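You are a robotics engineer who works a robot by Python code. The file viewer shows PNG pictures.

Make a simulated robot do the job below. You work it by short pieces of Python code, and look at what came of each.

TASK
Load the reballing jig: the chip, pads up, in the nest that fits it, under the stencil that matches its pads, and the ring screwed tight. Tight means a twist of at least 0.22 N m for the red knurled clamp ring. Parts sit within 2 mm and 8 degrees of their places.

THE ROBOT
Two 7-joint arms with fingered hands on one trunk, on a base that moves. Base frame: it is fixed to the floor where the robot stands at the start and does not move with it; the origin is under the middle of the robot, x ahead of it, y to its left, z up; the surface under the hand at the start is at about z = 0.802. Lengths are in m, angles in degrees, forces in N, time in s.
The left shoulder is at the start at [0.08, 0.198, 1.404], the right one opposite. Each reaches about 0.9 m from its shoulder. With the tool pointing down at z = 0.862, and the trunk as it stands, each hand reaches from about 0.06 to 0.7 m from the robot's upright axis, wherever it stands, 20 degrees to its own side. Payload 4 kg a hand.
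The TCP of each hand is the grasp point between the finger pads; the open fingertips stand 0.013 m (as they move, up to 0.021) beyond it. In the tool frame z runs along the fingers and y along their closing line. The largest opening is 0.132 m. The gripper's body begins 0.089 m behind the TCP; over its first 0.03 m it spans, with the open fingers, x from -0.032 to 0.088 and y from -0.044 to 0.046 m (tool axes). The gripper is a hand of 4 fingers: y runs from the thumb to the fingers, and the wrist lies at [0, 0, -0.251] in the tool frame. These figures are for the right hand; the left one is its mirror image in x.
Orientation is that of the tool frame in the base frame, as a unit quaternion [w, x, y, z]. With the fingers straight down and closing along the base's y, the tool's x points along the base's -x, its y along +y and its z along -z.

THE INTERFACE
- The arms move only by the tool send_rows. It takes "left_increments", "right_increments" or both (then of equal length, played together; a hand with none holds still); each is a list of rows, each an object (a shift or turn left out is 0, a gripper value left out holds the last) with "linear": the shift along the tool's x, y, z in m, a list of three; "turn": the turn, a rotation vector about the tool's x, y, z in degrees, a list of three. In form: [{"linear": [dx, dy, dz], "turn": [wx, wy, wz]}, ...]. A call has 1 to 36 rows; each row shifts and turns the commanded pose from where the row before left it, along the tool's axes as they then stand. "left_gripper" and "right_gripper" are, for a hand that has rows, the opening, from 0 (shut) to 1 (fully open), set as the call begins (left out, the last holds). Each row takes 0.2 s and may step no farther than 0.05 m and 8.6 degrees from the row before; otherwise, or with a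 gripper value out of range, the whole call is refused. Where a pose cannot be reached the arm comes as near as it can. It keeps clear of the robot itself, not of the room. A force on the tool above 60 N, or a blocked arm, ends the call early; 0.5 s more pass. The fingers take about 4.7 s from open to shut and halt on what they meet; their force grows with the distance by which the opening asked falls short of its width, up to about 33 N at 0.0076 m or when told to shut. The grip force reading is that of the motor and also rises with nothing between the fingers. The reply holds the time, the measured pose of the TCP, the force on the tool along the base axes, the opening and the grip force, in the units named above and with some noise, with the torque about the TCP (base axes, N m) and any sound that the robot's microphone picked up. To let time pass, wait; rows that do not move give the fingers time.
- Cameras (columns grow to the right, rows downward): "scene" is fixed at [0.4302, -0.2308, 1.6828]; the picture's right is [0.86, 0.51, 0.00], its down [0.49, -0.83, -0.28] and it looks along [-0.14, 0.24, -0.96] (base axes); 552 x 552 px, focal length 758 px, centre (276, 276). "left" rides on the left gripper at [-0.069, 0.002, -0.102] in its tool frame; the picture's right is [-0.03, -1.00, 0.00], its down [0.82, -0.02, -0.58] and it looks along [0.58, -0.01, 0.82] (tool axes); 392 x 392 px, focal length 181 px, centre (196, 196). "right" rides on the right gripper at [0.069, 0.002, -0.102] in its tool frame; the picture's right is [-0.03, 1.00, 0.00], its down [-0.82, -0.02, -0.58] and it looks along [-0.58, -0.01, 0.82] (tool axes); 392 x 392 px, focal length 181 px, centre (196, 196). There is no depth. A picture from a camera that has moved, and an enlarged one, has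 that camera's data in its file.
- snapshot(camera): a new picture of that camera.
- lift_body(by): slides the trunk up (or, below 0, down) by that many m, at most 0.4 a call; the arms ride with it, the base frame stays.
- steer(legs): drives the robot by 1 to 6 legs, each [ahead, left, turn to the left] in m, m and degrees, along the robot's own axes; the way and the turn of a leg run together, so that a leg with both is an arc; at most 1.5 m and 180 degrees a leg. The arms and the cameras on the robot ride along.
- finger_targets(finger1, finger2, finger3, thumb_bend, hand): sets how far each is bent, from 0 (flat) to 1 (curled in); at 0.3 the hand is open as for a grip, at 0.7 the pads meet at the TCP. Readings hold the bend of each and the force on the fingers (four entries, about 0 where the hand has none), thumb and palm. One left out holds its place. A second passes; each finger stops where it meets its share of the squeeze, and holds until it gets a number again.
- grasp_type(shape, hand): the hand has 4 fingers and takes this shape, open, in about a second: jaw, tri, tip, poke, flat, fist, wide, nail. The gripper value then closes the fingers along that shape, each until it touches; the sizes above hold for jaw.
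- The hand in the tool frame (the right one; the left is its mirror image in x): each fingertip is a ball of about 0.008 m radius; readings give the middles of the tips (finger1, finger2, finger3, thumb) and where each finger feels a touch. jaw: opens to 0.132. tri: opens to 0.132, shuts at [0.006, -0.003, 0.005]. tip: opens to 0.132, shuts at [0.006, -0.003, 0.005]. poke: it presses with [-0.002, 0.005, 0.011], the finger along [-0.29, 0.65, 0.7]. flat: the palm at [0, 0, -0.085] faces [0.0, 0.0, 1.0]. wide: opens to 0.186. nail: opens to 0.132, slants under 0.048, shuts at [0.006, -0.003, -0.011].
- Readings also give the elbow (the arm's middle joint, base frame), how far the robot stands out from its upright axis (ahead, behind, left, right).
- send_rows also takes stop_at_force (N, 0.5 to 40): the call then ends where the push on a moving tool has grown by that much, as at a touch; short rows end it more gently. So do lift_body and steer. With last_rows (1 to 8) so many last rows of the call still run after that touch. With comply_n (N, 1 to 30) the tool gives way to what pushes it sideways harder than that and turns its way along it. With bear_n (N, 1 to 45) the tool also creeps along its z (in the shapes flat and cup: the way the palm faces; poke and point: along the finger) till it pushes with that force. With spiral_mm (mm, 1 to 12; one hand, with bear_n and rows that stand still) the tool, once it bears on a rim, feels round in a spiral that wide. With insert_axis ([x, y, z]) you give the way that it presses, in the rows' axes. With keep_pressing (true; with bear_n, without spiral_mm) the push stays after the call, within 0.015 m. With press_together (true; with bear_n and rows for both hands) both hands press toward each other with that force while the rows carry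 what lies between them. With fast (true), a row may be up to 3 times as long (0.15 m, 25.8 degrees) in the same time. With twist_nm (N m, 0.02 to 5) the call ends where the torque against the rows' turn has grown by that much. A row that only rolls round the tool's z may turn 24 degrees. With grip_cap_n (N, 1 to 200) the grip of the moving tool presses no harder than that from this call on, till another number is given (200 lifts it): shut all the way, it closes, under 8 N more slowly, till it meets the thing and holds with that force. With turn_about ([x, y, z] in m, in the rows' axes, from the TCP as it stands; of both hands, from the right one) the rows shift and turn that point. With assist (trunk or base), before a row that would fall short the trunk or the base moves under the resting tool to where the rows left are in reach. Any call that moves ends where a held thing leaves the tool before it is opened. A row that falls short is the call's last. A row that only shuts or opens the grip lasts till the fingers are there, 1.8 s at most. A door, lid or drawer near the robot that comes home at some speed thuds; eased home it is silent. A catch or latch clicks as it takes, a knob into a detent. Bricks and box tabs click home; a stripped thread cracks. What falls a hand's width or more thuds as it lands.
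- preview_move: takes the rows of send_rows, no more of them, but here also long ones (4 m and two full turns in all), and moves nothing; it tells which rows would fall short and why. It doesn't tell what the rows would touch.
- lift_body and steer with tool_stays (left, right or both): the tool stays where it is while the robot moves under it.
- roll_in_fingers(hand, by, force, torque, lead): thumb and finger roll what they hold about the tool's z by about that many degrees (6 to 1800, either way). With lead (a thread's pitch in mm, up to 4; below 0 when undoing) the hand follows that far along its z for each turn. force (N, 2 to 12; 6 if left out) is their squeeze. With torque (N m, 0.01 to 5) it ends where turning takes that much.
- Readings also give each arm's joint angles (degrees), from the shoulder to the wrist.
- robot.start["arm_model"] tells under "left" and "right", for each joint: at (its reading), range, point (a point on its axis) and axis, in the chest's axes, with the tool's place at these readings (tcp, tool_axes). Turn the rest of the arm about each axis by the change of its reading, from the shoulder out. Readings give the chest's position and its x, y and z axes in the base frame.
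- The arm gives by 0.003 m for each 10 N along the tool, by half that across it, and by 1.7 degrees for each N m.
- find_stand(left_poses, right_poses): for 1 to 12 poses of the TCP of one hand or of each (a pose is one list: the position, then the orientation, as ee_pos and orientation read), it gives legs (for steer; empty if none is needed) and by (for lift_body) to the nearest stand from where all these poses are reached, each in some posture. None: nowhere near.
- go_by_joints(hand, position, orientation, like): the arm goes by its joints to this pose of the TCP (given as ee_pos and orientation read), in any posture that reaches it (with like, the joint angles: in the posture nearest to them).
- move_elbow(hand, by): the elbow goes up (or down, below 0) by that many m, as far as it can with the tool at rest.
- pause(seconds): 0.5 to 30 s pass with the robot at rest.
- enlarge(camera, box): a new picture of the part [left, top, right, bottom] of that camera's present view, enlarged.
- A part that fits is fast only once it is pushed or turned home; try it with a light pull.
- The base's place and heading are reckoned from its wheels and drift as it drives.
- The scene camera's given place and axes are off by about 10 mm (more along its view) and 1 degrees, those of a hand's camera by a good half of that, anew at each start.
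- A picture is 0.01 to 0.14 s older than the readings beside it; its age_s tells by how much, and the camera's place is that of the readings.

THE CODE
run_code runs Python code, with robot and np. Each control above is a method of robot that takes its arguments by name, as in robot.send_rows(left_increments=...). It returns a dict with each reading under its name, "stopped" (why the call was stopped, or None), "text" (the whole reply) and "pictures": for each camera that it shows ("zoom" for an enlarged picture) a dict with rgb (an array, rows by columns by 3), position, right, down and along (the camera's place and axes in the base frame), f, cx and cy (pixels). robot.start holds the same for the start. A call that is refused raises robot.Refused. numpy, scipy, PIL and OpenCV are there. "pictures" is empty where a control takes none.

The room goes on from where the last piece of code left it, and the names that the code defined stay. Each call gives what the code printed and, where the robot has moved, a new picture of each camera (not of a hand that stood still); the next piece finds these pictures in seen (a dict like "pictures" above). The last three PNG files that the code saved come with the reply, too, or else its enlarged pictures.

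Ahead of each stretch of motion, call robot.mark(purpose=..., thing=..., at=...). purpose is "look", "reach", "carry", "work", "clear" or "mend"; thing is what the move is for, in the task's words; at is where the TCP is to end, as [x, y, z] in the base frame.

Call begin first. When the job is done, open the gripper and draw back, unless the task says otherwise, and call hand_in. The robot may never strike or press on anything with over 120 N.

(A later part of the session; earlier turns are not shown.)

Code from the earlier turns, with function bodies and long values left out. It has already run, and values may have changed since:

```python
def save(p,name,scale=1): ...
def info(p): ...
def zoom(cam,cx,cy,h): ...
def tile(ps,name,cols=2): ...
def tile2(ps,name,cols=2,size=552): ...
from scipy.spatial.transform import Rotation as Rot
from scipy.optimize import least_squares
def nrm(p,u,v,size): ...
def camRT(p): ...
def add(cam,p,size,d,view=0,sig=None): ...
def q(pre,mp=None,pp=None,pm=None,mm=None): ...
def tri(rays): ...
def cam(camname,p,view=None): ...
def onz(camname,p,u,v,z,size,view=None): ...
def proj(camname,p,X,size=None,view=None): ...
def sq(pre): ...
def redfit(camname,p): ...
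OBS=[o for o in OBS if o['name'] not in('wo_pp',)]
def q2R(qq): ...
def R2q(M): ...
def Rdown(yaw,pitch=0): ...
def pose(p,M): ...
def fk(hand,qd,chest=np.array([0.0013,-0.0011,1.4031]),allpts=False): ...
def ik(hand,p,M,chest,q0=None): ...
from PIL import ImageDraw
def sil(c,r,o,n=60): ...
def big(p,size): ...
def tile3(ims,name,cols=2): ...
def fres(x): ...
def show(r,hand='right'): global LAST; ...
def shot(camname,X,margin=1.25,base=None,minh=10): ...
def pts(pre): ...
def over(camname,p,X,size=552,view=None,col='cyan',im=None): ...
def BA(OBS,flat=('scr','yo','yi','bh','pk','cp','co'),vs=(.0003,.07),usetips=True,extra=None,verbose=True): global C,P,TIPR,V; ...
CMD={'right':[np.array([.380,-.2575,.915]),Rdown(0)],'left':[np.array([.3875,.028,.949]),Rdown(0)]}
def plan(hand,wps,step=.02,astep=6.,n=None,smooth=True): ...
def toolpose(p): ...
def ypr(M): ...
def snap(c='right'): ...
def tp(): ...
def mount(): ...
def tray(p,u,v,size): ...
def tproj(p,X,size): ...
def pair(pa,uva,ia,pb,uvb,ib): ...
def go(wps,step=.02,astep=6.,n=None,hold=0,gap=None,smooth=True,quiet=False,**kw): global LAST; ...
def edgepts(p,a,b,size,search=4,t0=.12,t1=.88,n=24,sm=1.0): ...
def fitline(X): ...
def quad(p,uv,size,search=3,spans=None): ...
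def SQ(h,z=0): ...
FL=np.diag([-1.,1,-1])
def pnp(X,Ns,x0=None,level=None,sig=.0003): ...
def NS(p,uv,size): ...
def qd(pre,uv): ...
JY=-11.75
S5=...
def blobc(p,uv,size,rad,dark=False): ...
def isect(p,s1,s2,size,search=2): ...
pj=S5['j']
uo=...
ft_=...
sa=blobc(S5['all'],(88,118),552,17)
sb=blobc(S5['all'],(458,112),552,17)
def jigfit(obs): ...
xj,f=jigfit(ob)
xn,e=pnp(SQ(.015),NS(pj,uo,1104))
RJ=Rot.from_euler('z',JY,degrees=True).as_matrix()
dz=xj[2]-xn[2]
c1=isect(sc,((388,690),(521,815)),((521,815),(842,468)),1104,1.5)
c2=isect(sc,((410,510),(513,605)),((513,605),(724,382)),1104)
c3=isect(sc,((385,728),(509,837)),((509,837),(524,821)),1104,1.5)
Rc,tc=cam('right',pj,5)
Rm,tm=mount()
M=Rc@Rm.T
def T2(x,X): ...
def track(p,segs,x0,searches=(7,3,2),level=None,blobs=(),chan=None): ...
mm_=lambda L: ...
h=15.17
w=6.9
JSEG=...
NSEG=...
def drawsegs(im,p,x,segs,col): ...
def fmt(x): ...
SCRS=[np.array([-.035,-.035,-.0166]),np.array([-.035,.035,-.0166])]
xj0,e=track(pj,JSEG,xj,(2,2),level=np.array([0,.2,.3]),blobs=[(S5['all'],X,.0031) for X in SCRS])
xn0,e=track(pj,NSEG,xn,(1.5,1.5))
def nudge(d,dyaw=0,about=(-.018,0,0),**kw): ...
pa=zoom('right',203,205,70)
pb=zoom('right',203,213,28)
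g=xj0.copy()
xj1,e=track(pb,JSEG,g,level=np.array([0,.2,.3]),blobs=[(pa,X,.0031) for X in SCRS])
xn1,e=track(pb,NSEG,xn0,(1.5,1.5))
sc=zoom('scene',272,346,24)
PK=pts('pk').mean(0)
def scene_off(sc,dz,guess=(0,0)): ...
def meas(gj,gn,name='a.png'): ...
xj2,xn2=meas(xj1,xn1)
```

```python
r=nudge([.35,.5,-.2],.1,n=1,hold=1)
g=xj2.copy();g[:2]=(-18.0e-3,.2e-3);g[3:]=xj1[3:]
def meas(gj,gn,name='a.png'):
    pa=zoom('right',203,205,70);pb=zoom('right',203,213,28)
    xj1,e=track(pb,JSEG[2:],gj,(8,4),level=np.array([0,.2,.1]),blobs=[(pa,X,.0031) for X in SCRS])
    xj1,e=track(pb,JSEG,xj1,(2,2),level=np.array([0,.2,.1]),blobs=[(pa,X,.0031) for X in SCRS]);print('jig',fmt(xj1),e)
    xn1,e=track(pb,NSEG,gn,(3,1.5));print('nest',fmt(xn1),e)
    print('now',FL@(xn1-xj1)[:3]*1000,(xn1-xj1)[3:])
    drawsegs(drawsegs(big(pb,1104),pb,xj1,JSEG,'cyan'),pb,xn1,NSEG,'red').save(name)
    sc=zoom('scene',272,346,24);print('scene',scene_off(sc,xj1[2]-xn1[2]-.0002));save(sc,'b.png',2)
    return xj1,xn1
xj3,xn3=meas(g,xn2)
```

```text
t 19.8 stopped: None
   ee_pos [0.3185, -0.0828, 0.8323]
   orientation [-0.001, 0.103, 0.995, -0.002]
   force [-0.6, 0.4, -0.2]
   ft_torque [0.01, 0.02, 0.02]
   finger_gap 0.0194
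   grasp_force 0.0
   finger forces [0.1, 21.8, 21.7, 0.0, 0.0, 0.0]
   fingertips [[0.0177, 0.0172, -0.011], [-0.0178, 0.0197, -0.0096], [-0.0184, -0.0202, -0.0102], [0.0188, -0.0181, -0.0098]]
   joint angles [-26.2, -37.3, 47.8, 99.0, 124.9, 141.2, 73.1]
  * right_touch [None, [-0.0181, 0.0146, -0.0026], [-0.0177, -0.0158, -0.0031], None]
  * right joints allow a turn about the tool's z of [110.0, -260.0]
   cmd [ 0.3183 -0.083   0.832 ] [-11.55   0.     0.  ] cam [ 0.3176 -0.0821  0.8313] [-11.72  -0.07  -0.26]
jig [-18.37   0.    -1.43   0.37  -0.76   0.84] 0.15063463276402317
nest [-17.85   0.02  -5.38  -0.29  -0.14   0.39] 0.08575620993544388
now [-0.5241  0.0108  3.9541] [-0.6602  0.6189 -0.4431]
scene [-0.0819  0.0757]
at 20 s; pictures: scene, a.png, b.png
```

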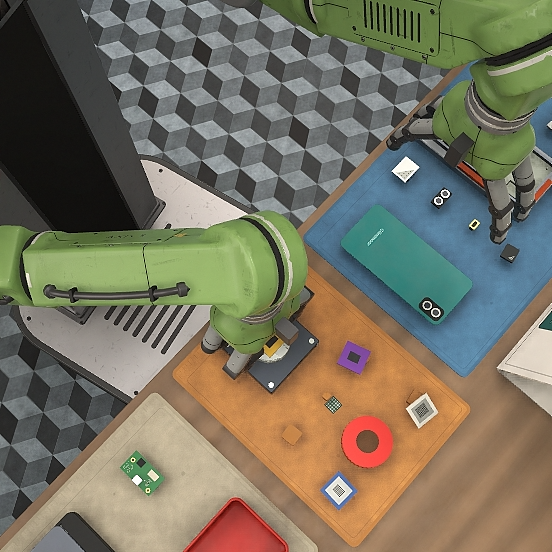

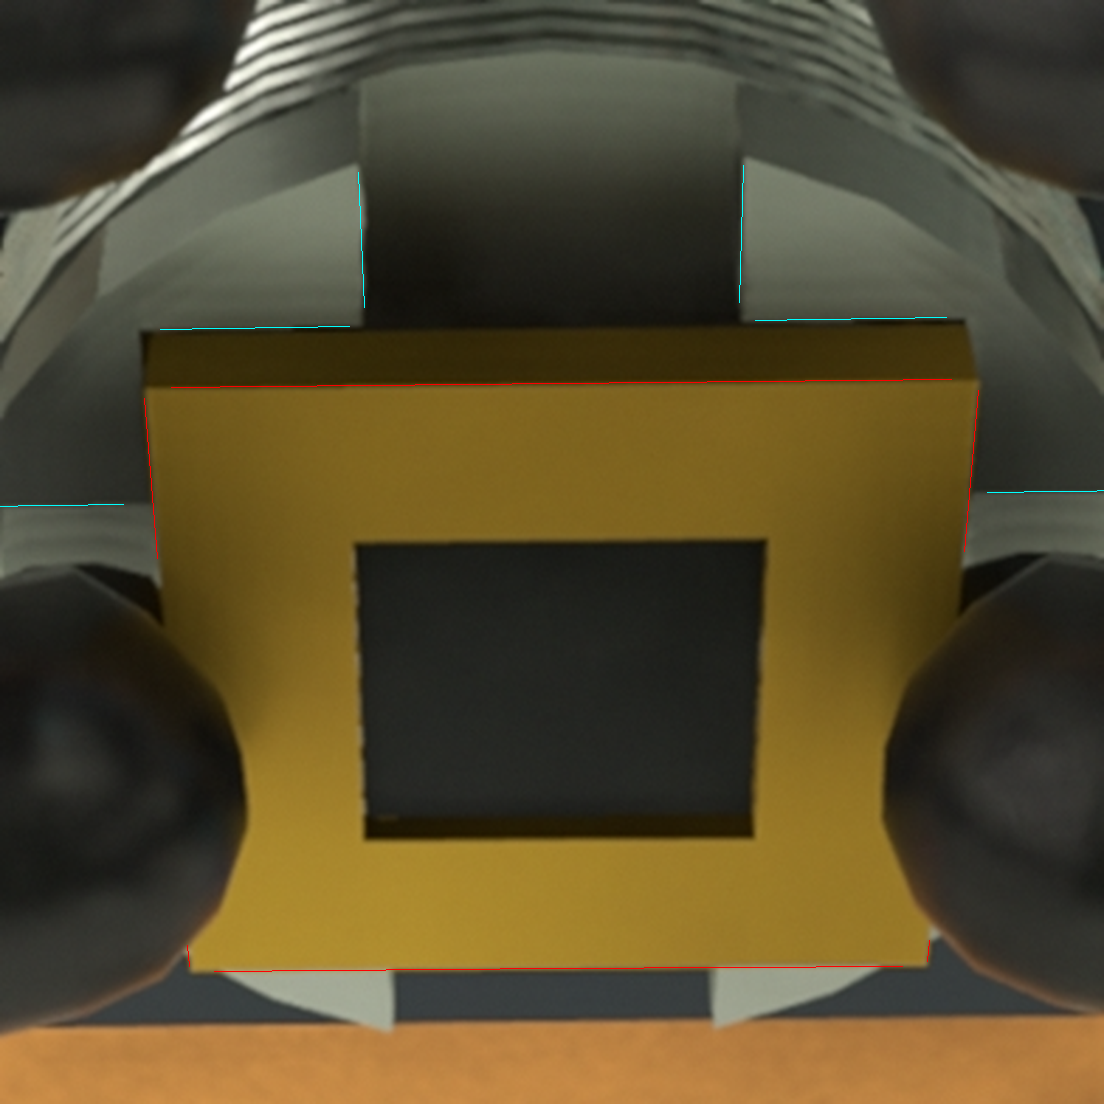

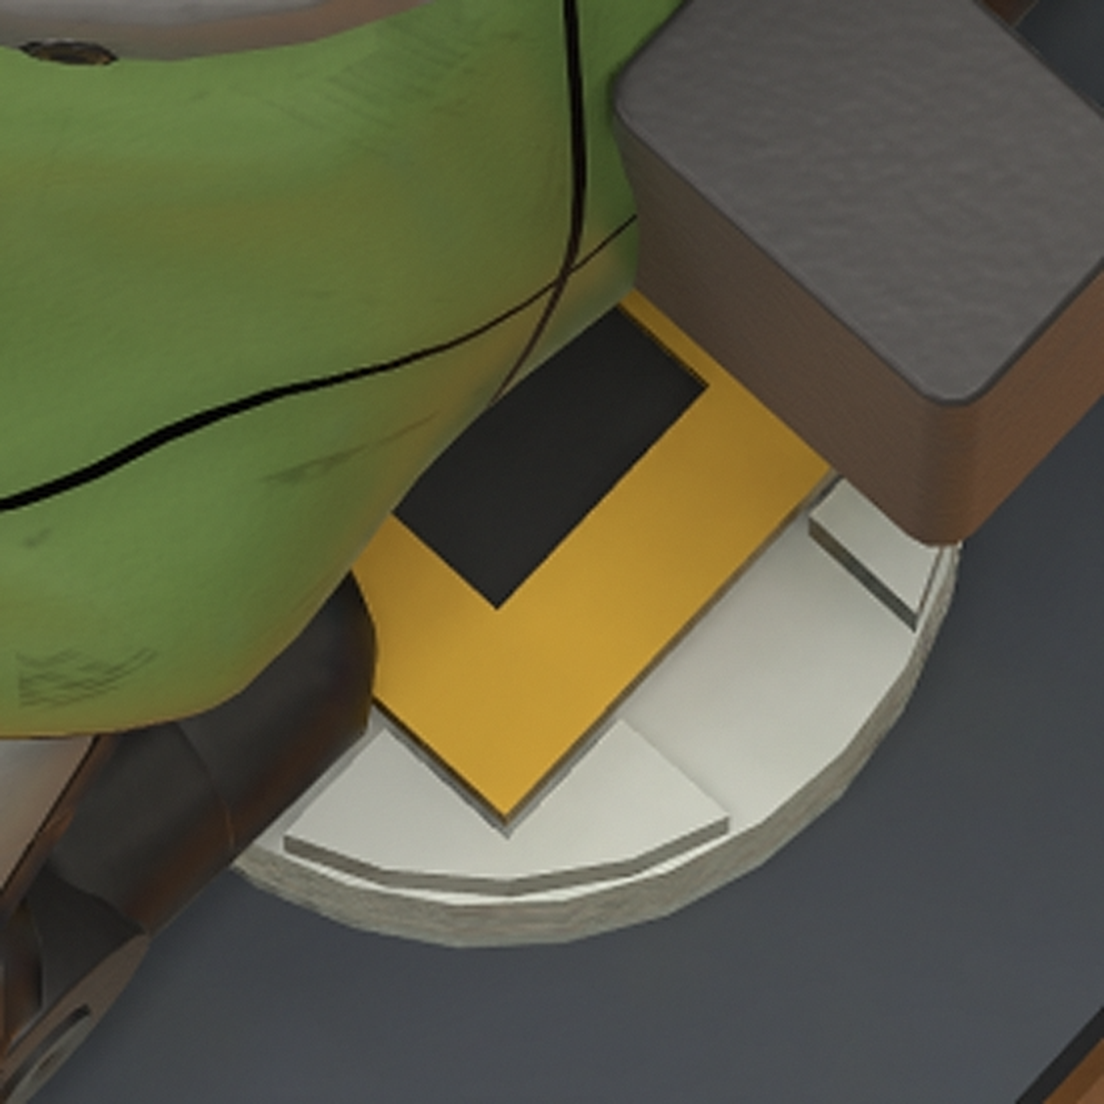

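```python
p0=CMD['right'][0].copy();d=RJ@np.array([.24,0,0])/1000
r=go([(p0+d+[0,0,-.0002],None),(p0+d+[0,0,-.0058],None)],n=10,smooth=False,hold=1,stop_at_force=4)
pb=zoom('right',203,213,34);save(pb,'a.png',2.8);sc=zoom('scene',272,346,24);save(sc,'b.png',2)
xn4,e=track(pb,NSEG,xn3,(3,1.5));print('nest',fmt(xn4),e)
```

```text
t 22.3 stopped: None
   ee_pos [0.3185, -0.0828, 0.8269]
   orientation [0.003, 0.103, 0.995, -0.002]
   force [-0.7, 0.5, 2.3]
   ft_torque [-0.02, -0.05, 0.01]
   finger_gap 0.0199
   grasp_force 0.0
   finger forces [0.0, 24.7, 24.6, 0.1, 0.0, 0.0]
   fingertips [[0.0177, 0.0172, -0.011], [-0.0178, 0.0197, -0.0096], [-0.0184, -0.0202, -0.0102], [0.0188, -0.0181, -0.0098]]
   joint angles [-26.1, -36.7, 46.4, 99.2, 125.9, 139.7, 74.0]
  * right_touch [None, [-0.0197, 0.015, -0.0036], [-0.0175, -0.0152, -0.0032], None]
  * right joints allow a turn about the tool's z of [110.0, -260.0]
   cmd [ 0.3186 -0.083   0.8262] [-11.55   0.     0.  ] cam [ 0.3172 -0.0821  0.8273] [-11.56  -0.24  -0.2 ]
nest [-17.86   0.11  -5.57  -0.25   0.24   0.05] 0.19266085371163807
at 22 s; pictures: scene, right, a.png, b.png
```

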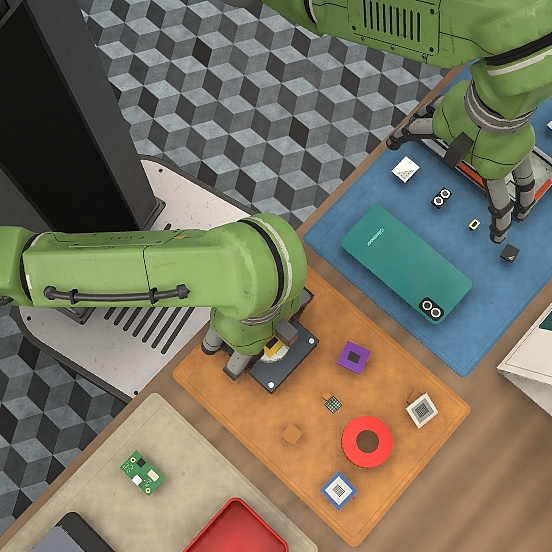

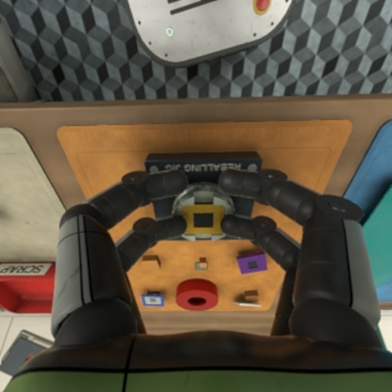

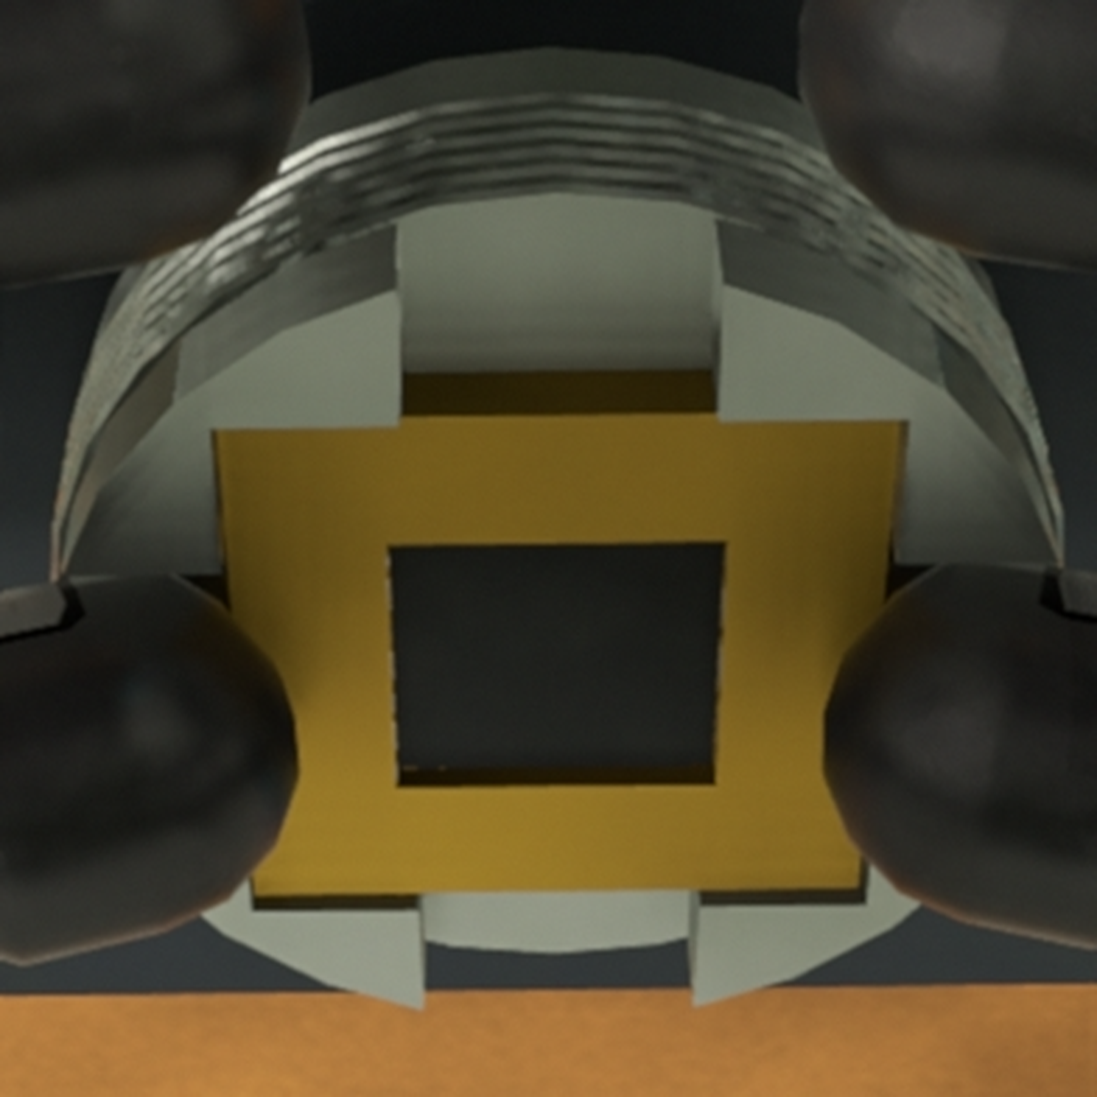

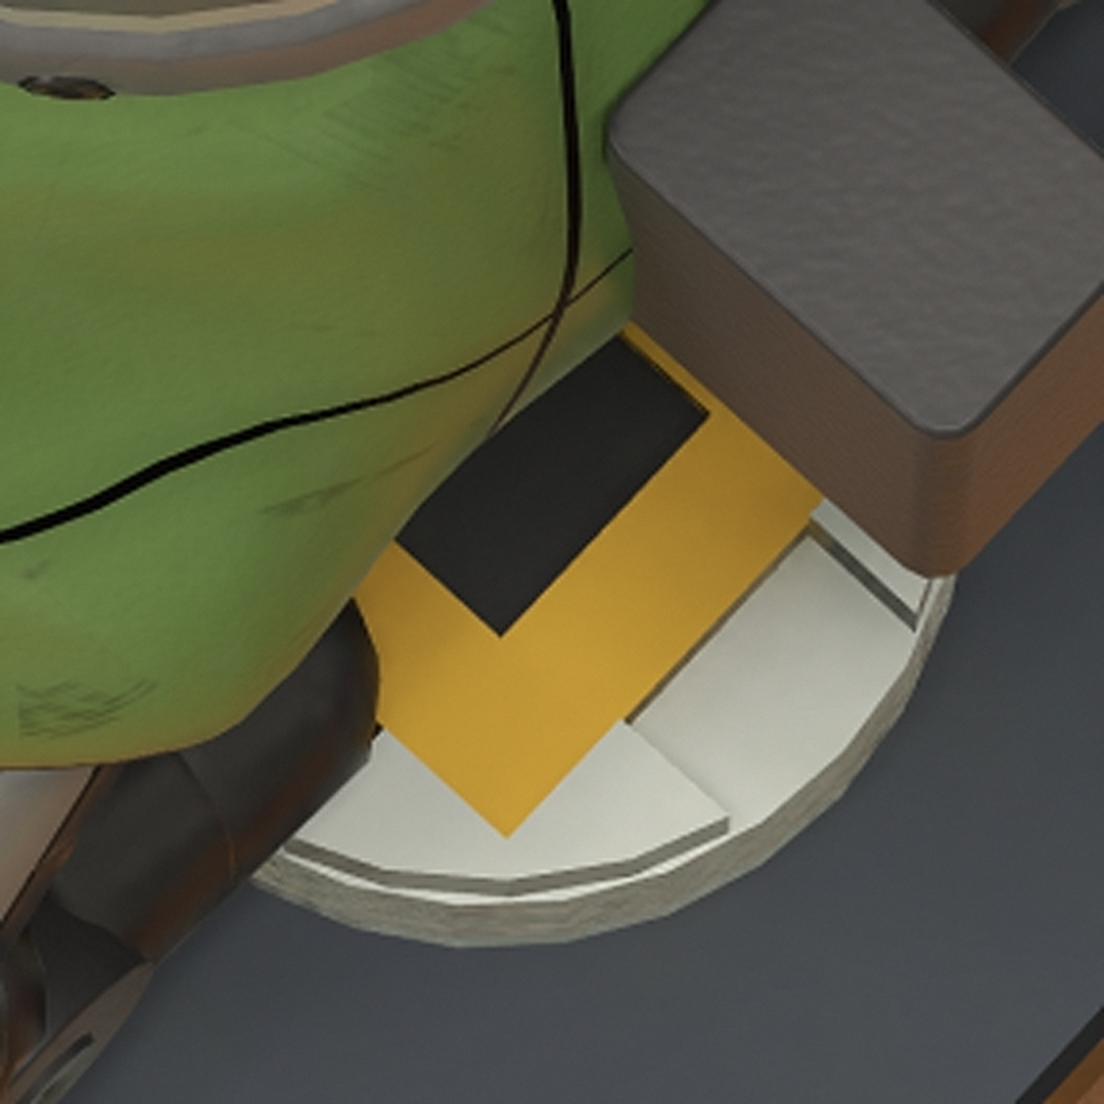

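```python
p0=CMD['right'][0].copy()
robot.mark(purpose='clear',thing='yellow nest',at=(p0+[0,0,.016]).tolist())
rows,end=plan('right',[(p0+[0,0,.016],None)],step=.006)
r=robot.send_rows(right_increments=[dict(linear=[0,0,0])]*3+rows,right_gripper=.030/.132);CMD['right']=end;show(r)
S6={'j':shot('right',pts('pk'),1.5)}
save(S6['j'],'a.png',1104/392)
```

```text
t 25.0 stopped: None
   ee_pos [0.3185, -0.0818, 0.8423]
   orientation [0.002, 0.103, 0.995, -0.002]
   force [-1.0, 1.4, -0.1]
   ft_torque [0.0, 0.0, -0.01]
   finger_gap 0.0274
   grasp_force 0.1
   finger forces [0.1, 9.3, 9.3, 0.0, 0.0, 0.1]
   fingertips [[0.0178, 0.0231, -0.0115], [-0.0187, 0.0187, -0.0126], [-0.0185, -0.0218, -0.0117], [0.0181, -0.0232, -0.0107]]
   joint angles [-26.2, -38.2, 50.2, 98.8, 122.9, 143.8, 71.0]
  * right_touch [None, [-0.0192, 0.0143, -0.0047], [-0.0181, -0.0164, -0.0051], None]
  * right joints allow a turn about the tool's z of [110.0, -260.0]
at 25 s; pictures: scene, right, a.png
```

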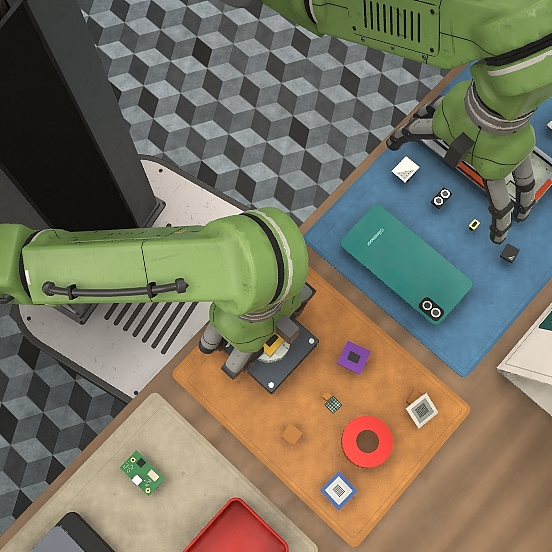

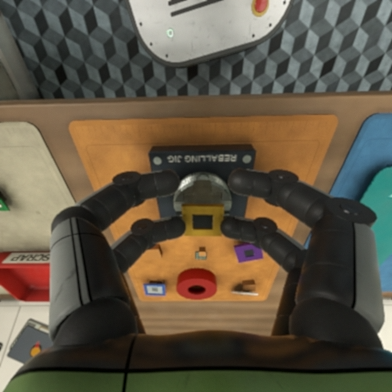

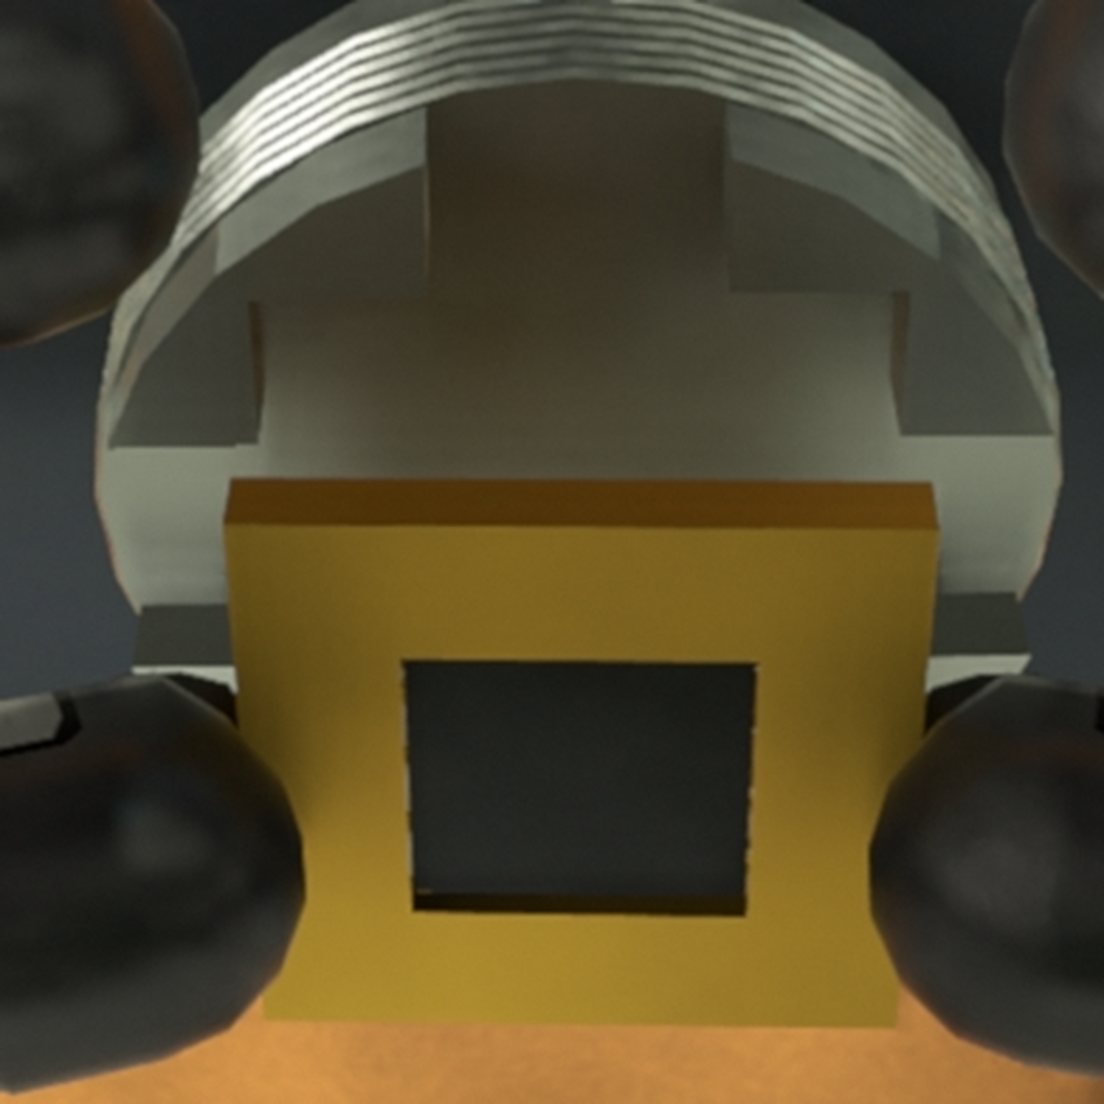

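```python
pj=S6['j']
g,e=pnp(SQ(.015),NS(pj,[(223,524),(265,1018),(896,1028),(939,528)],1104));print(fmt(g),e)
pb=zoom('right',203,213,32);pa=zoom('right',203,205,70)
xn5,e=track(pb,NSEG,g,(2,1.5));print('nest',fmt(xn5),e)
X=np.array([(-h,-h,0),(-h,h,0),(-h,-w,0),(-h,w,0),(-w,-h,0),(-w,h,0),(-w,-22.55,0),(-w,22.55,0),(w,-22.55,0),(w,22.55,0),(-22.55,-w,0),(-22.55,w,0)])/1000
gj,e=pnp(X,NS(pj,[(250,301),(909,291),(427,299),(731,292),(258,444),(902,435),(109,447),(1053,434),(131,669),(1031,655),(424,165),(731,159)],1104));print(fmt(gj),e)
xj5,e=track(pb,JSEG,gj,(2,2),level=np.array([0,.2,.1]));print('jig',fmt(xj5),e)
im=big(pa,1104);d=ImageDraw.Draw(im)
for X_ in SCRS:
    u0=tproj(pa,T2(gj,X_),392)[0];c=blobc(pa,u0,392,.0031*pa['f']/np.linalg.norm(T2(gj,X_)[0]-mount()[1]));print(u0,c)
    c=(c+.5)*1104/392;d.ellipse([*(c-2),*(c+2)],fill='red')
im.save('a.png')
sc=zoom('scene',272,346,24);save(sc,'b.png',2)
print('now',FL@(xn5-gj)[:3]*1000,(xn5-gj)[3:]);print('scene',scene_off(sc,gj[2]-xn5[2]-.0002,(FL@(xn5-gj)[:3]*1000)[:2]))
```

```text
[-18.22  -0.59  -7.17  -0.22  -0.17   2.04] 0.4131577832643936
nest [-18.03  -0.61  -7.43  -0.27  -0.08   1.89] 0.08022524429743753
[-17.41  -0.13   8.67  -0.02   0.14   0.27] 1.839302556366475
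jig [-17.27  -0.22   8.46  -0.19  -0.03   0.19] 0.23577607733606007
[68.0587 71.6119] [67.9934 72.3277]
[318.8545  66.6282] [318.5664  66.9093]
now [ 0.6164 -0.4828 16.1007] [-0.2559 -0.2249  1.6213]
scene [ 0.6416 -0.468 ]
at 25 s; pictures: a.png, b.png
```

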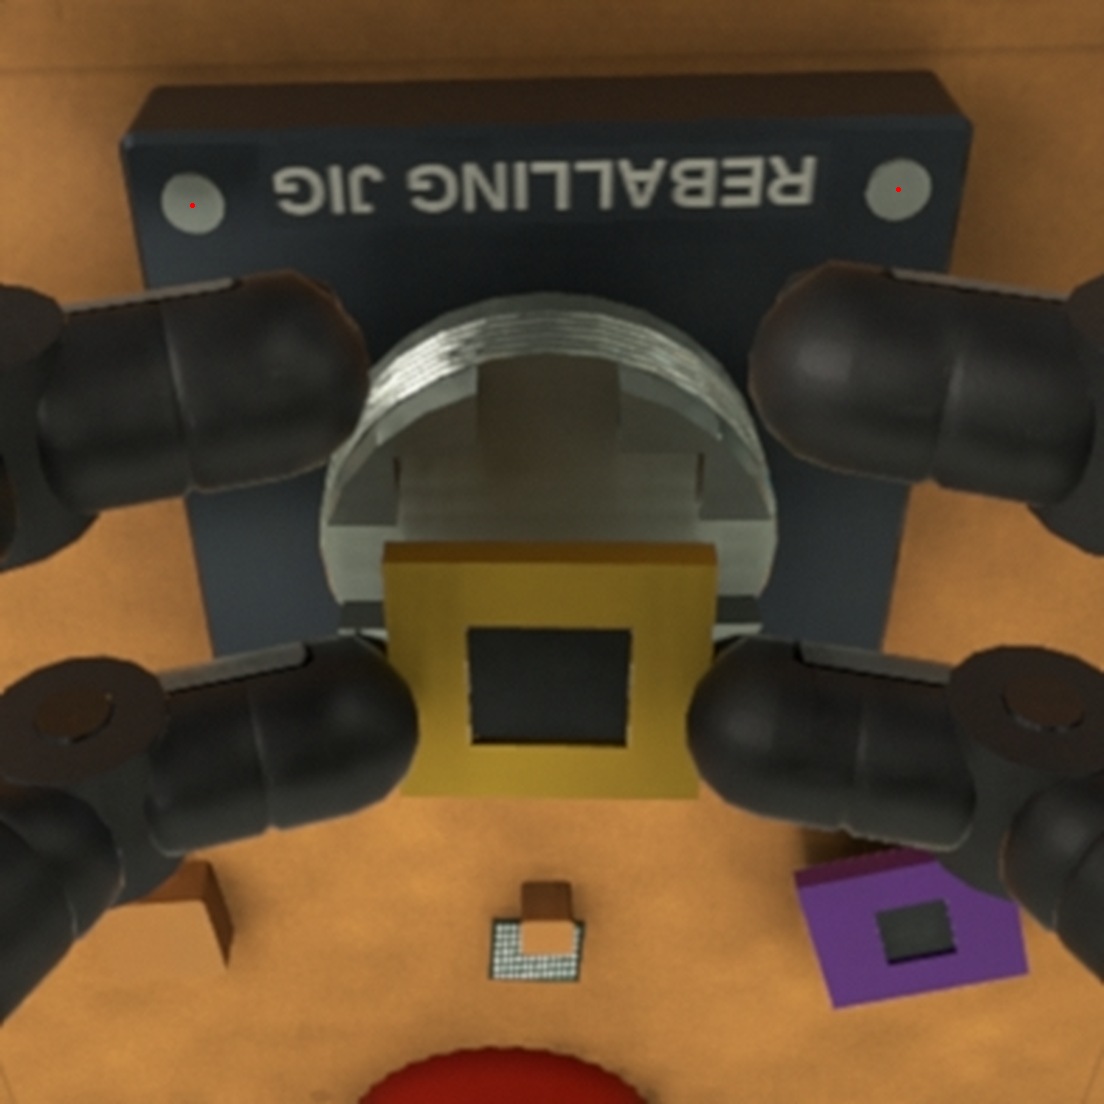

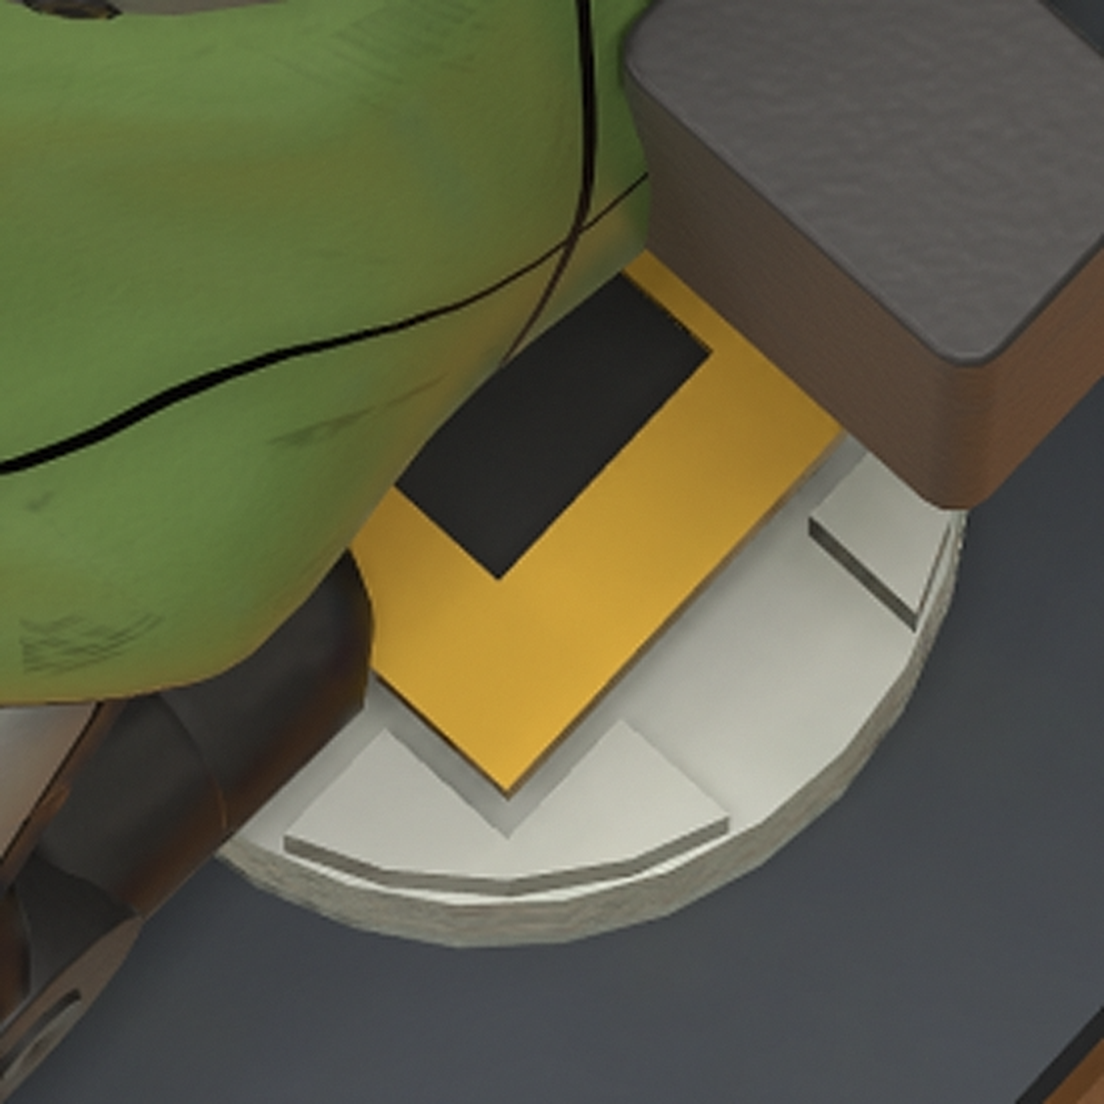

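```python
robot.mark(purpose='mend',thing='yellow nest back into the jig',at=[.3186,-.0824,.825])
r=nudge([-.3,.5,-11.4],0,step=.004,hold=1)
def meas(gj,gn,name='a.png'):
    pb=zoom('right',203,213,32)
    xj1,e=track(pb,JSEG[2:],gj,(8,4),level=np.array([0,.2,.1]))
    xj1,e=track(pb,JSEG+JS2,xj1,(2,1.5),level=np.array([0,.2,.1]));print('jig',fmt(xj1),e)
    xn1,e=track(pb,NSEG,gn,(3,1.5));print('nest',fmt(xn1),e)
    print('now',FL@(xn1-xj1)[:3]*1000,(xn1-xj1)[3:])
    drawsegs(drawsegs(big(pb,1104),pb,xj1,JSEG+JS2,'cyan'),pb,xn1,NSEG,'red').save(name)
    sc=zoom('scene',272,346,24);print('scene',scene_off(sc,xj1[2]-xn1[2]-.0002));save(sc,'b.png',2)
    return xj1,xn1
JS2=mm_([[(20.5,-w,0),(22.3,-w,0)],[(20.5,w,0),(22.3,w,0)]])
g=xj5.copy();g[:3]-=FL@np.array([-.3,.5,-11.4])/1000
xj6,xn6=meas(g,xn5)
```

```text
t 26.7 stopped: None
   ee_pos [0.3187, -0.082, 0.8307]
   orientation [0.0, 0.103, 0.995, -0.002]
   force [0.3, 0.2, -0.1]
   ft_torque [-0.01, -0.03, -0.01]
   finger_gap 0.0272
   grasp_force 0.2
   finger forces [0.0, 2.0, 2.0, 0.0, 0.0, 0.1]
   fingertips [[0.0178, 0.0231, -0.0115], [-0.0185, 0.0193, -0.0126], [-0.0178, -0.0204, -0.0124], [0.0181, -0.0232, -0.0107]]
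   joint angles [-26.2, -36.9, 47.1, 99.1, 125.1, 141.0, 73.2]
  * right_touch [None, [-0.0198, 0.0144, -0.0047], [-0.018, -0.0151, -0.0046], None]
  * right joints allow a turn about the tool's z of [110.0, -260.0]
   cmd [ 0.3184 -0.0825  0.8308] [-11.55   0.     0.  ] cam [ 0.3173 -0.0822  0.8298] [-11.61  -0.1   -0.24]
jig [-18.13  -0.14  -2.83  -0.16  -0.05   0.19] 0.20013187275514982
nest [-17.66  -0.02  -7.46  -0.14   0.05   0.21] 0.02340416804864962
now [-0.4751  0.1245  4.6303] [0.0178 0.0997 0.022 ]
scene [0.4096 0.181 ]
at 27 s; pictures: scene, right, a.png, b.png
```

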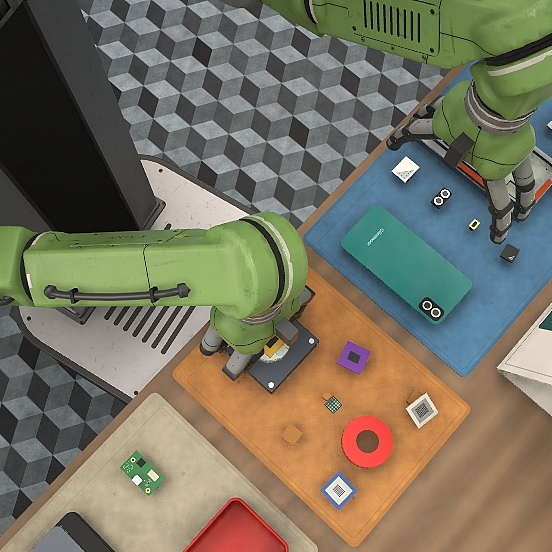

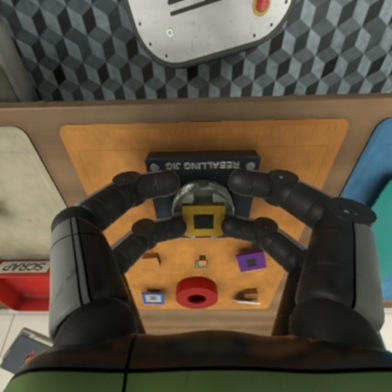

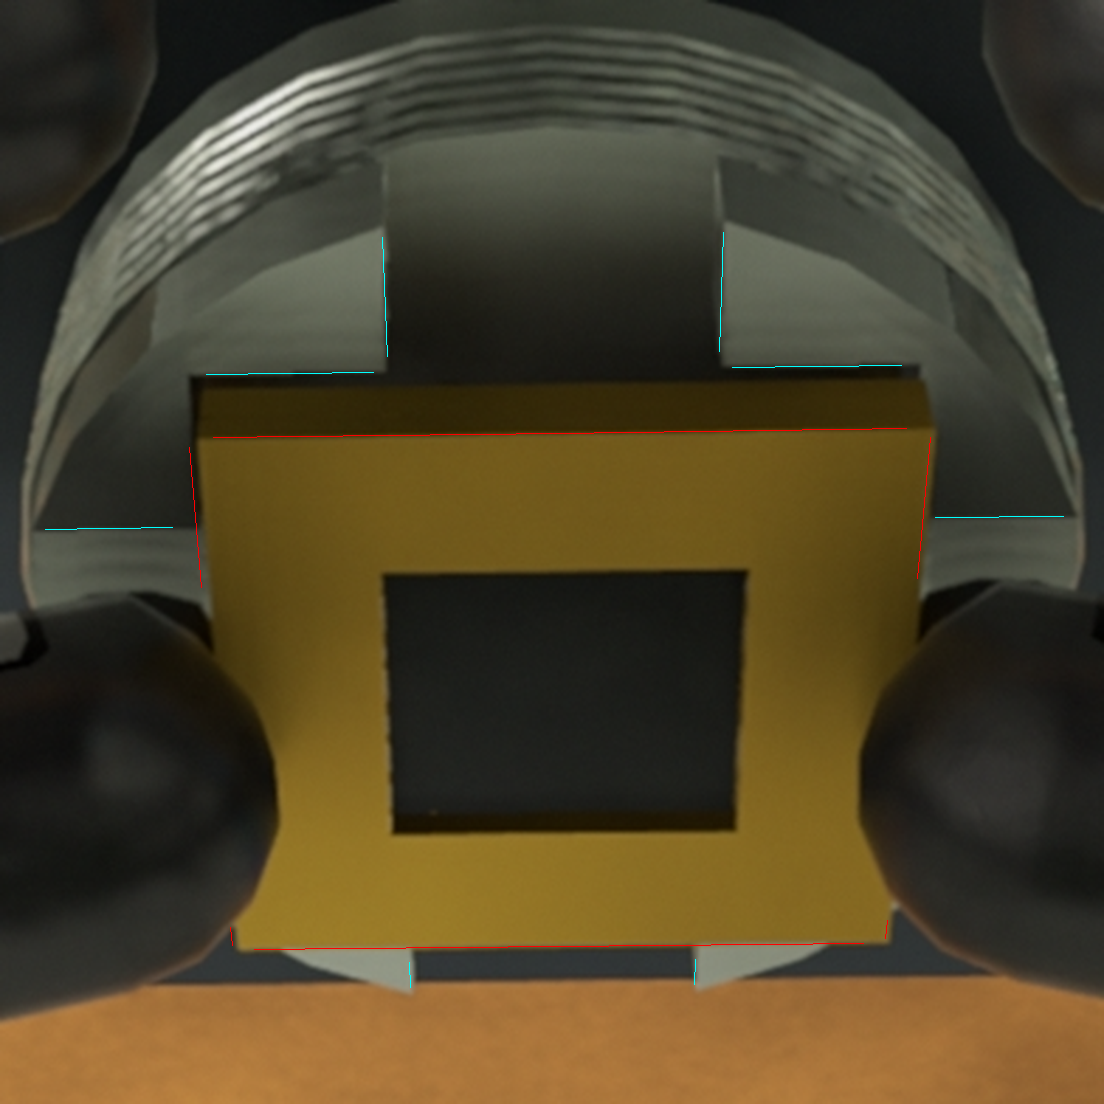

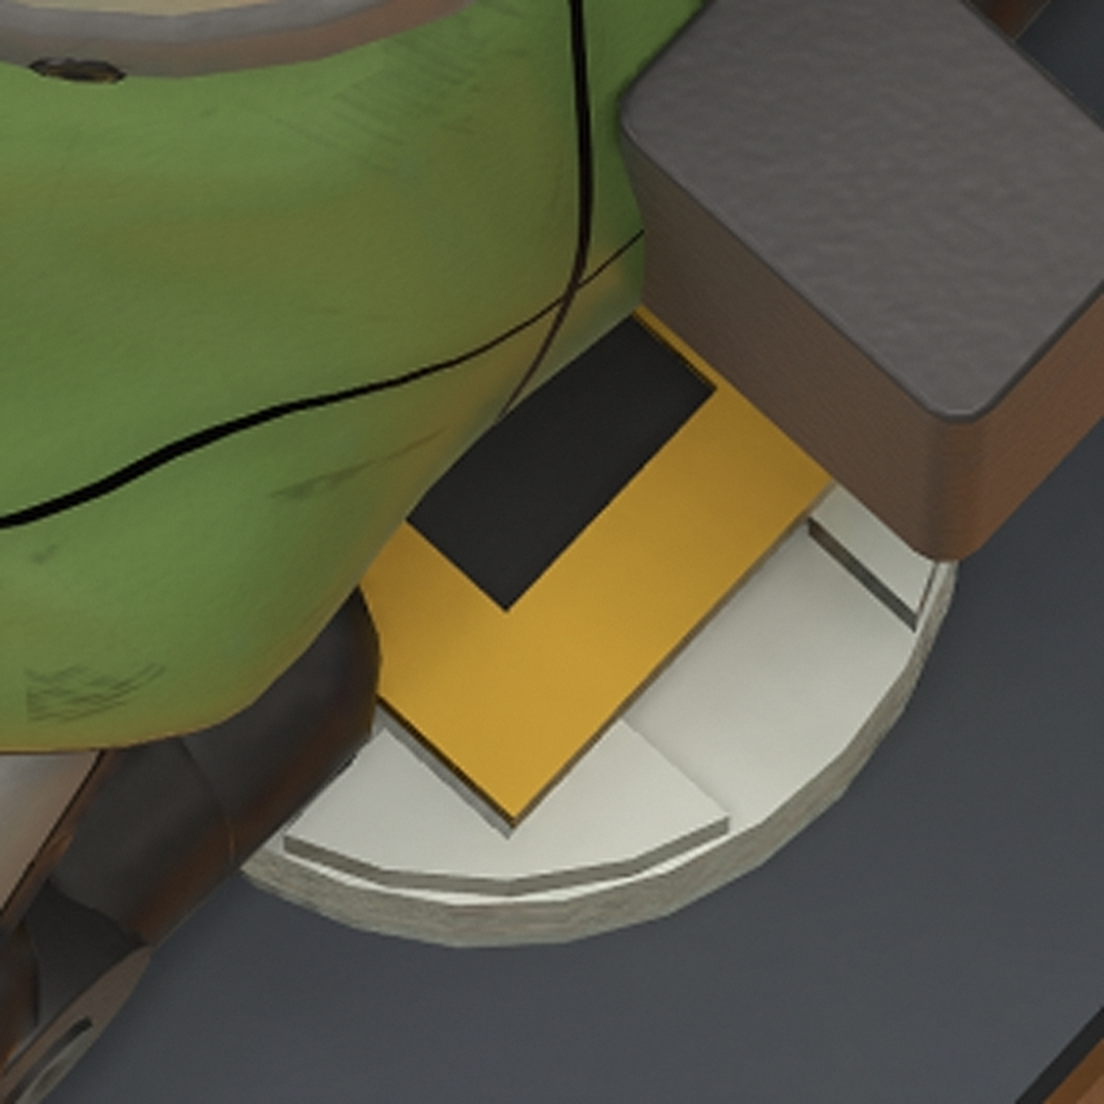

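```python
r=nudge([-.2,-.25,1.6],0,n=1,hold=3,gap=.022)
g=xj6.copy();g[2]+=.0016;gn=xn6.copy();gn[2]=-.0058;gn[1]=.0001;gn[0]=-.0179
def yel(im): return (im[...,0]+im[...,1])/2-im[...,2]
pb=zoom('right',203,213,32);gn,e=track(pb,NSEG,gn,(8,4,2),chan=yel);print(fmt(gn),e)
xj7,xn7=meas(g,gn)
```

```text
t 27.9 stopped: None
   ee_pos [0.3174, -0.0811, 0.8325]
   orientation [0.0, 0.103, 0.995, -0.002]
   force [-0.5, -0.3, 0.0]
   ft_torque [0.01, 0.0, 0.01]
   finger_gap 0.0213
   grasp_force 0.1
   finger forces [0.0, 1.0, 0.7, 0.0, 0.0, 0.1]
   fingertips [[0.0183, 0.0183, -0.0111], [-0.0174, 0.02, -0.0097], [-0.0185, -0.0199, -0.01], [0.0185, -0.0192, -0.0107]]
   joint angles [-26.3, -37.1, 47.4, 99.2, 124.8, 141.4, 73.0]
  * left_mean force [0.0, -0.15, 0.12]
  * right_mean force [-0.44, 0.17, 0.04]
  * right_touch [None, [-0.0186, 0.0152, -0.0028], [-0.0175, -0.0147, -0.0031], None]
  * right joints allow a turn about the tool's z of [110.0, -260.0]
   cmd [ 0.3181 -0.0827  0.8324] [-11.55   0.     0.  ] cam [ 0.3178 -0.0831  0.8315] [-11.67  -0.14  -0.33]
[-17.97  -0.03  -4.94  -0.12   0.16   1.28] 0.17182199564903478
jig [-18.59  -0.37  -1.29  -0.18  -0.09   0.2 ] 0.2017964709654818
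nest [-17.89  -0.02  -5.04  -0.17   0.18   1.24] 0.163619833908673
now [-0.703   0.3479  3.7518] [0.0134 0.2679 1.0391]
scene [-0.102   0.1844]
at 28 s; pictures: scene, right, a.png, b.png
```

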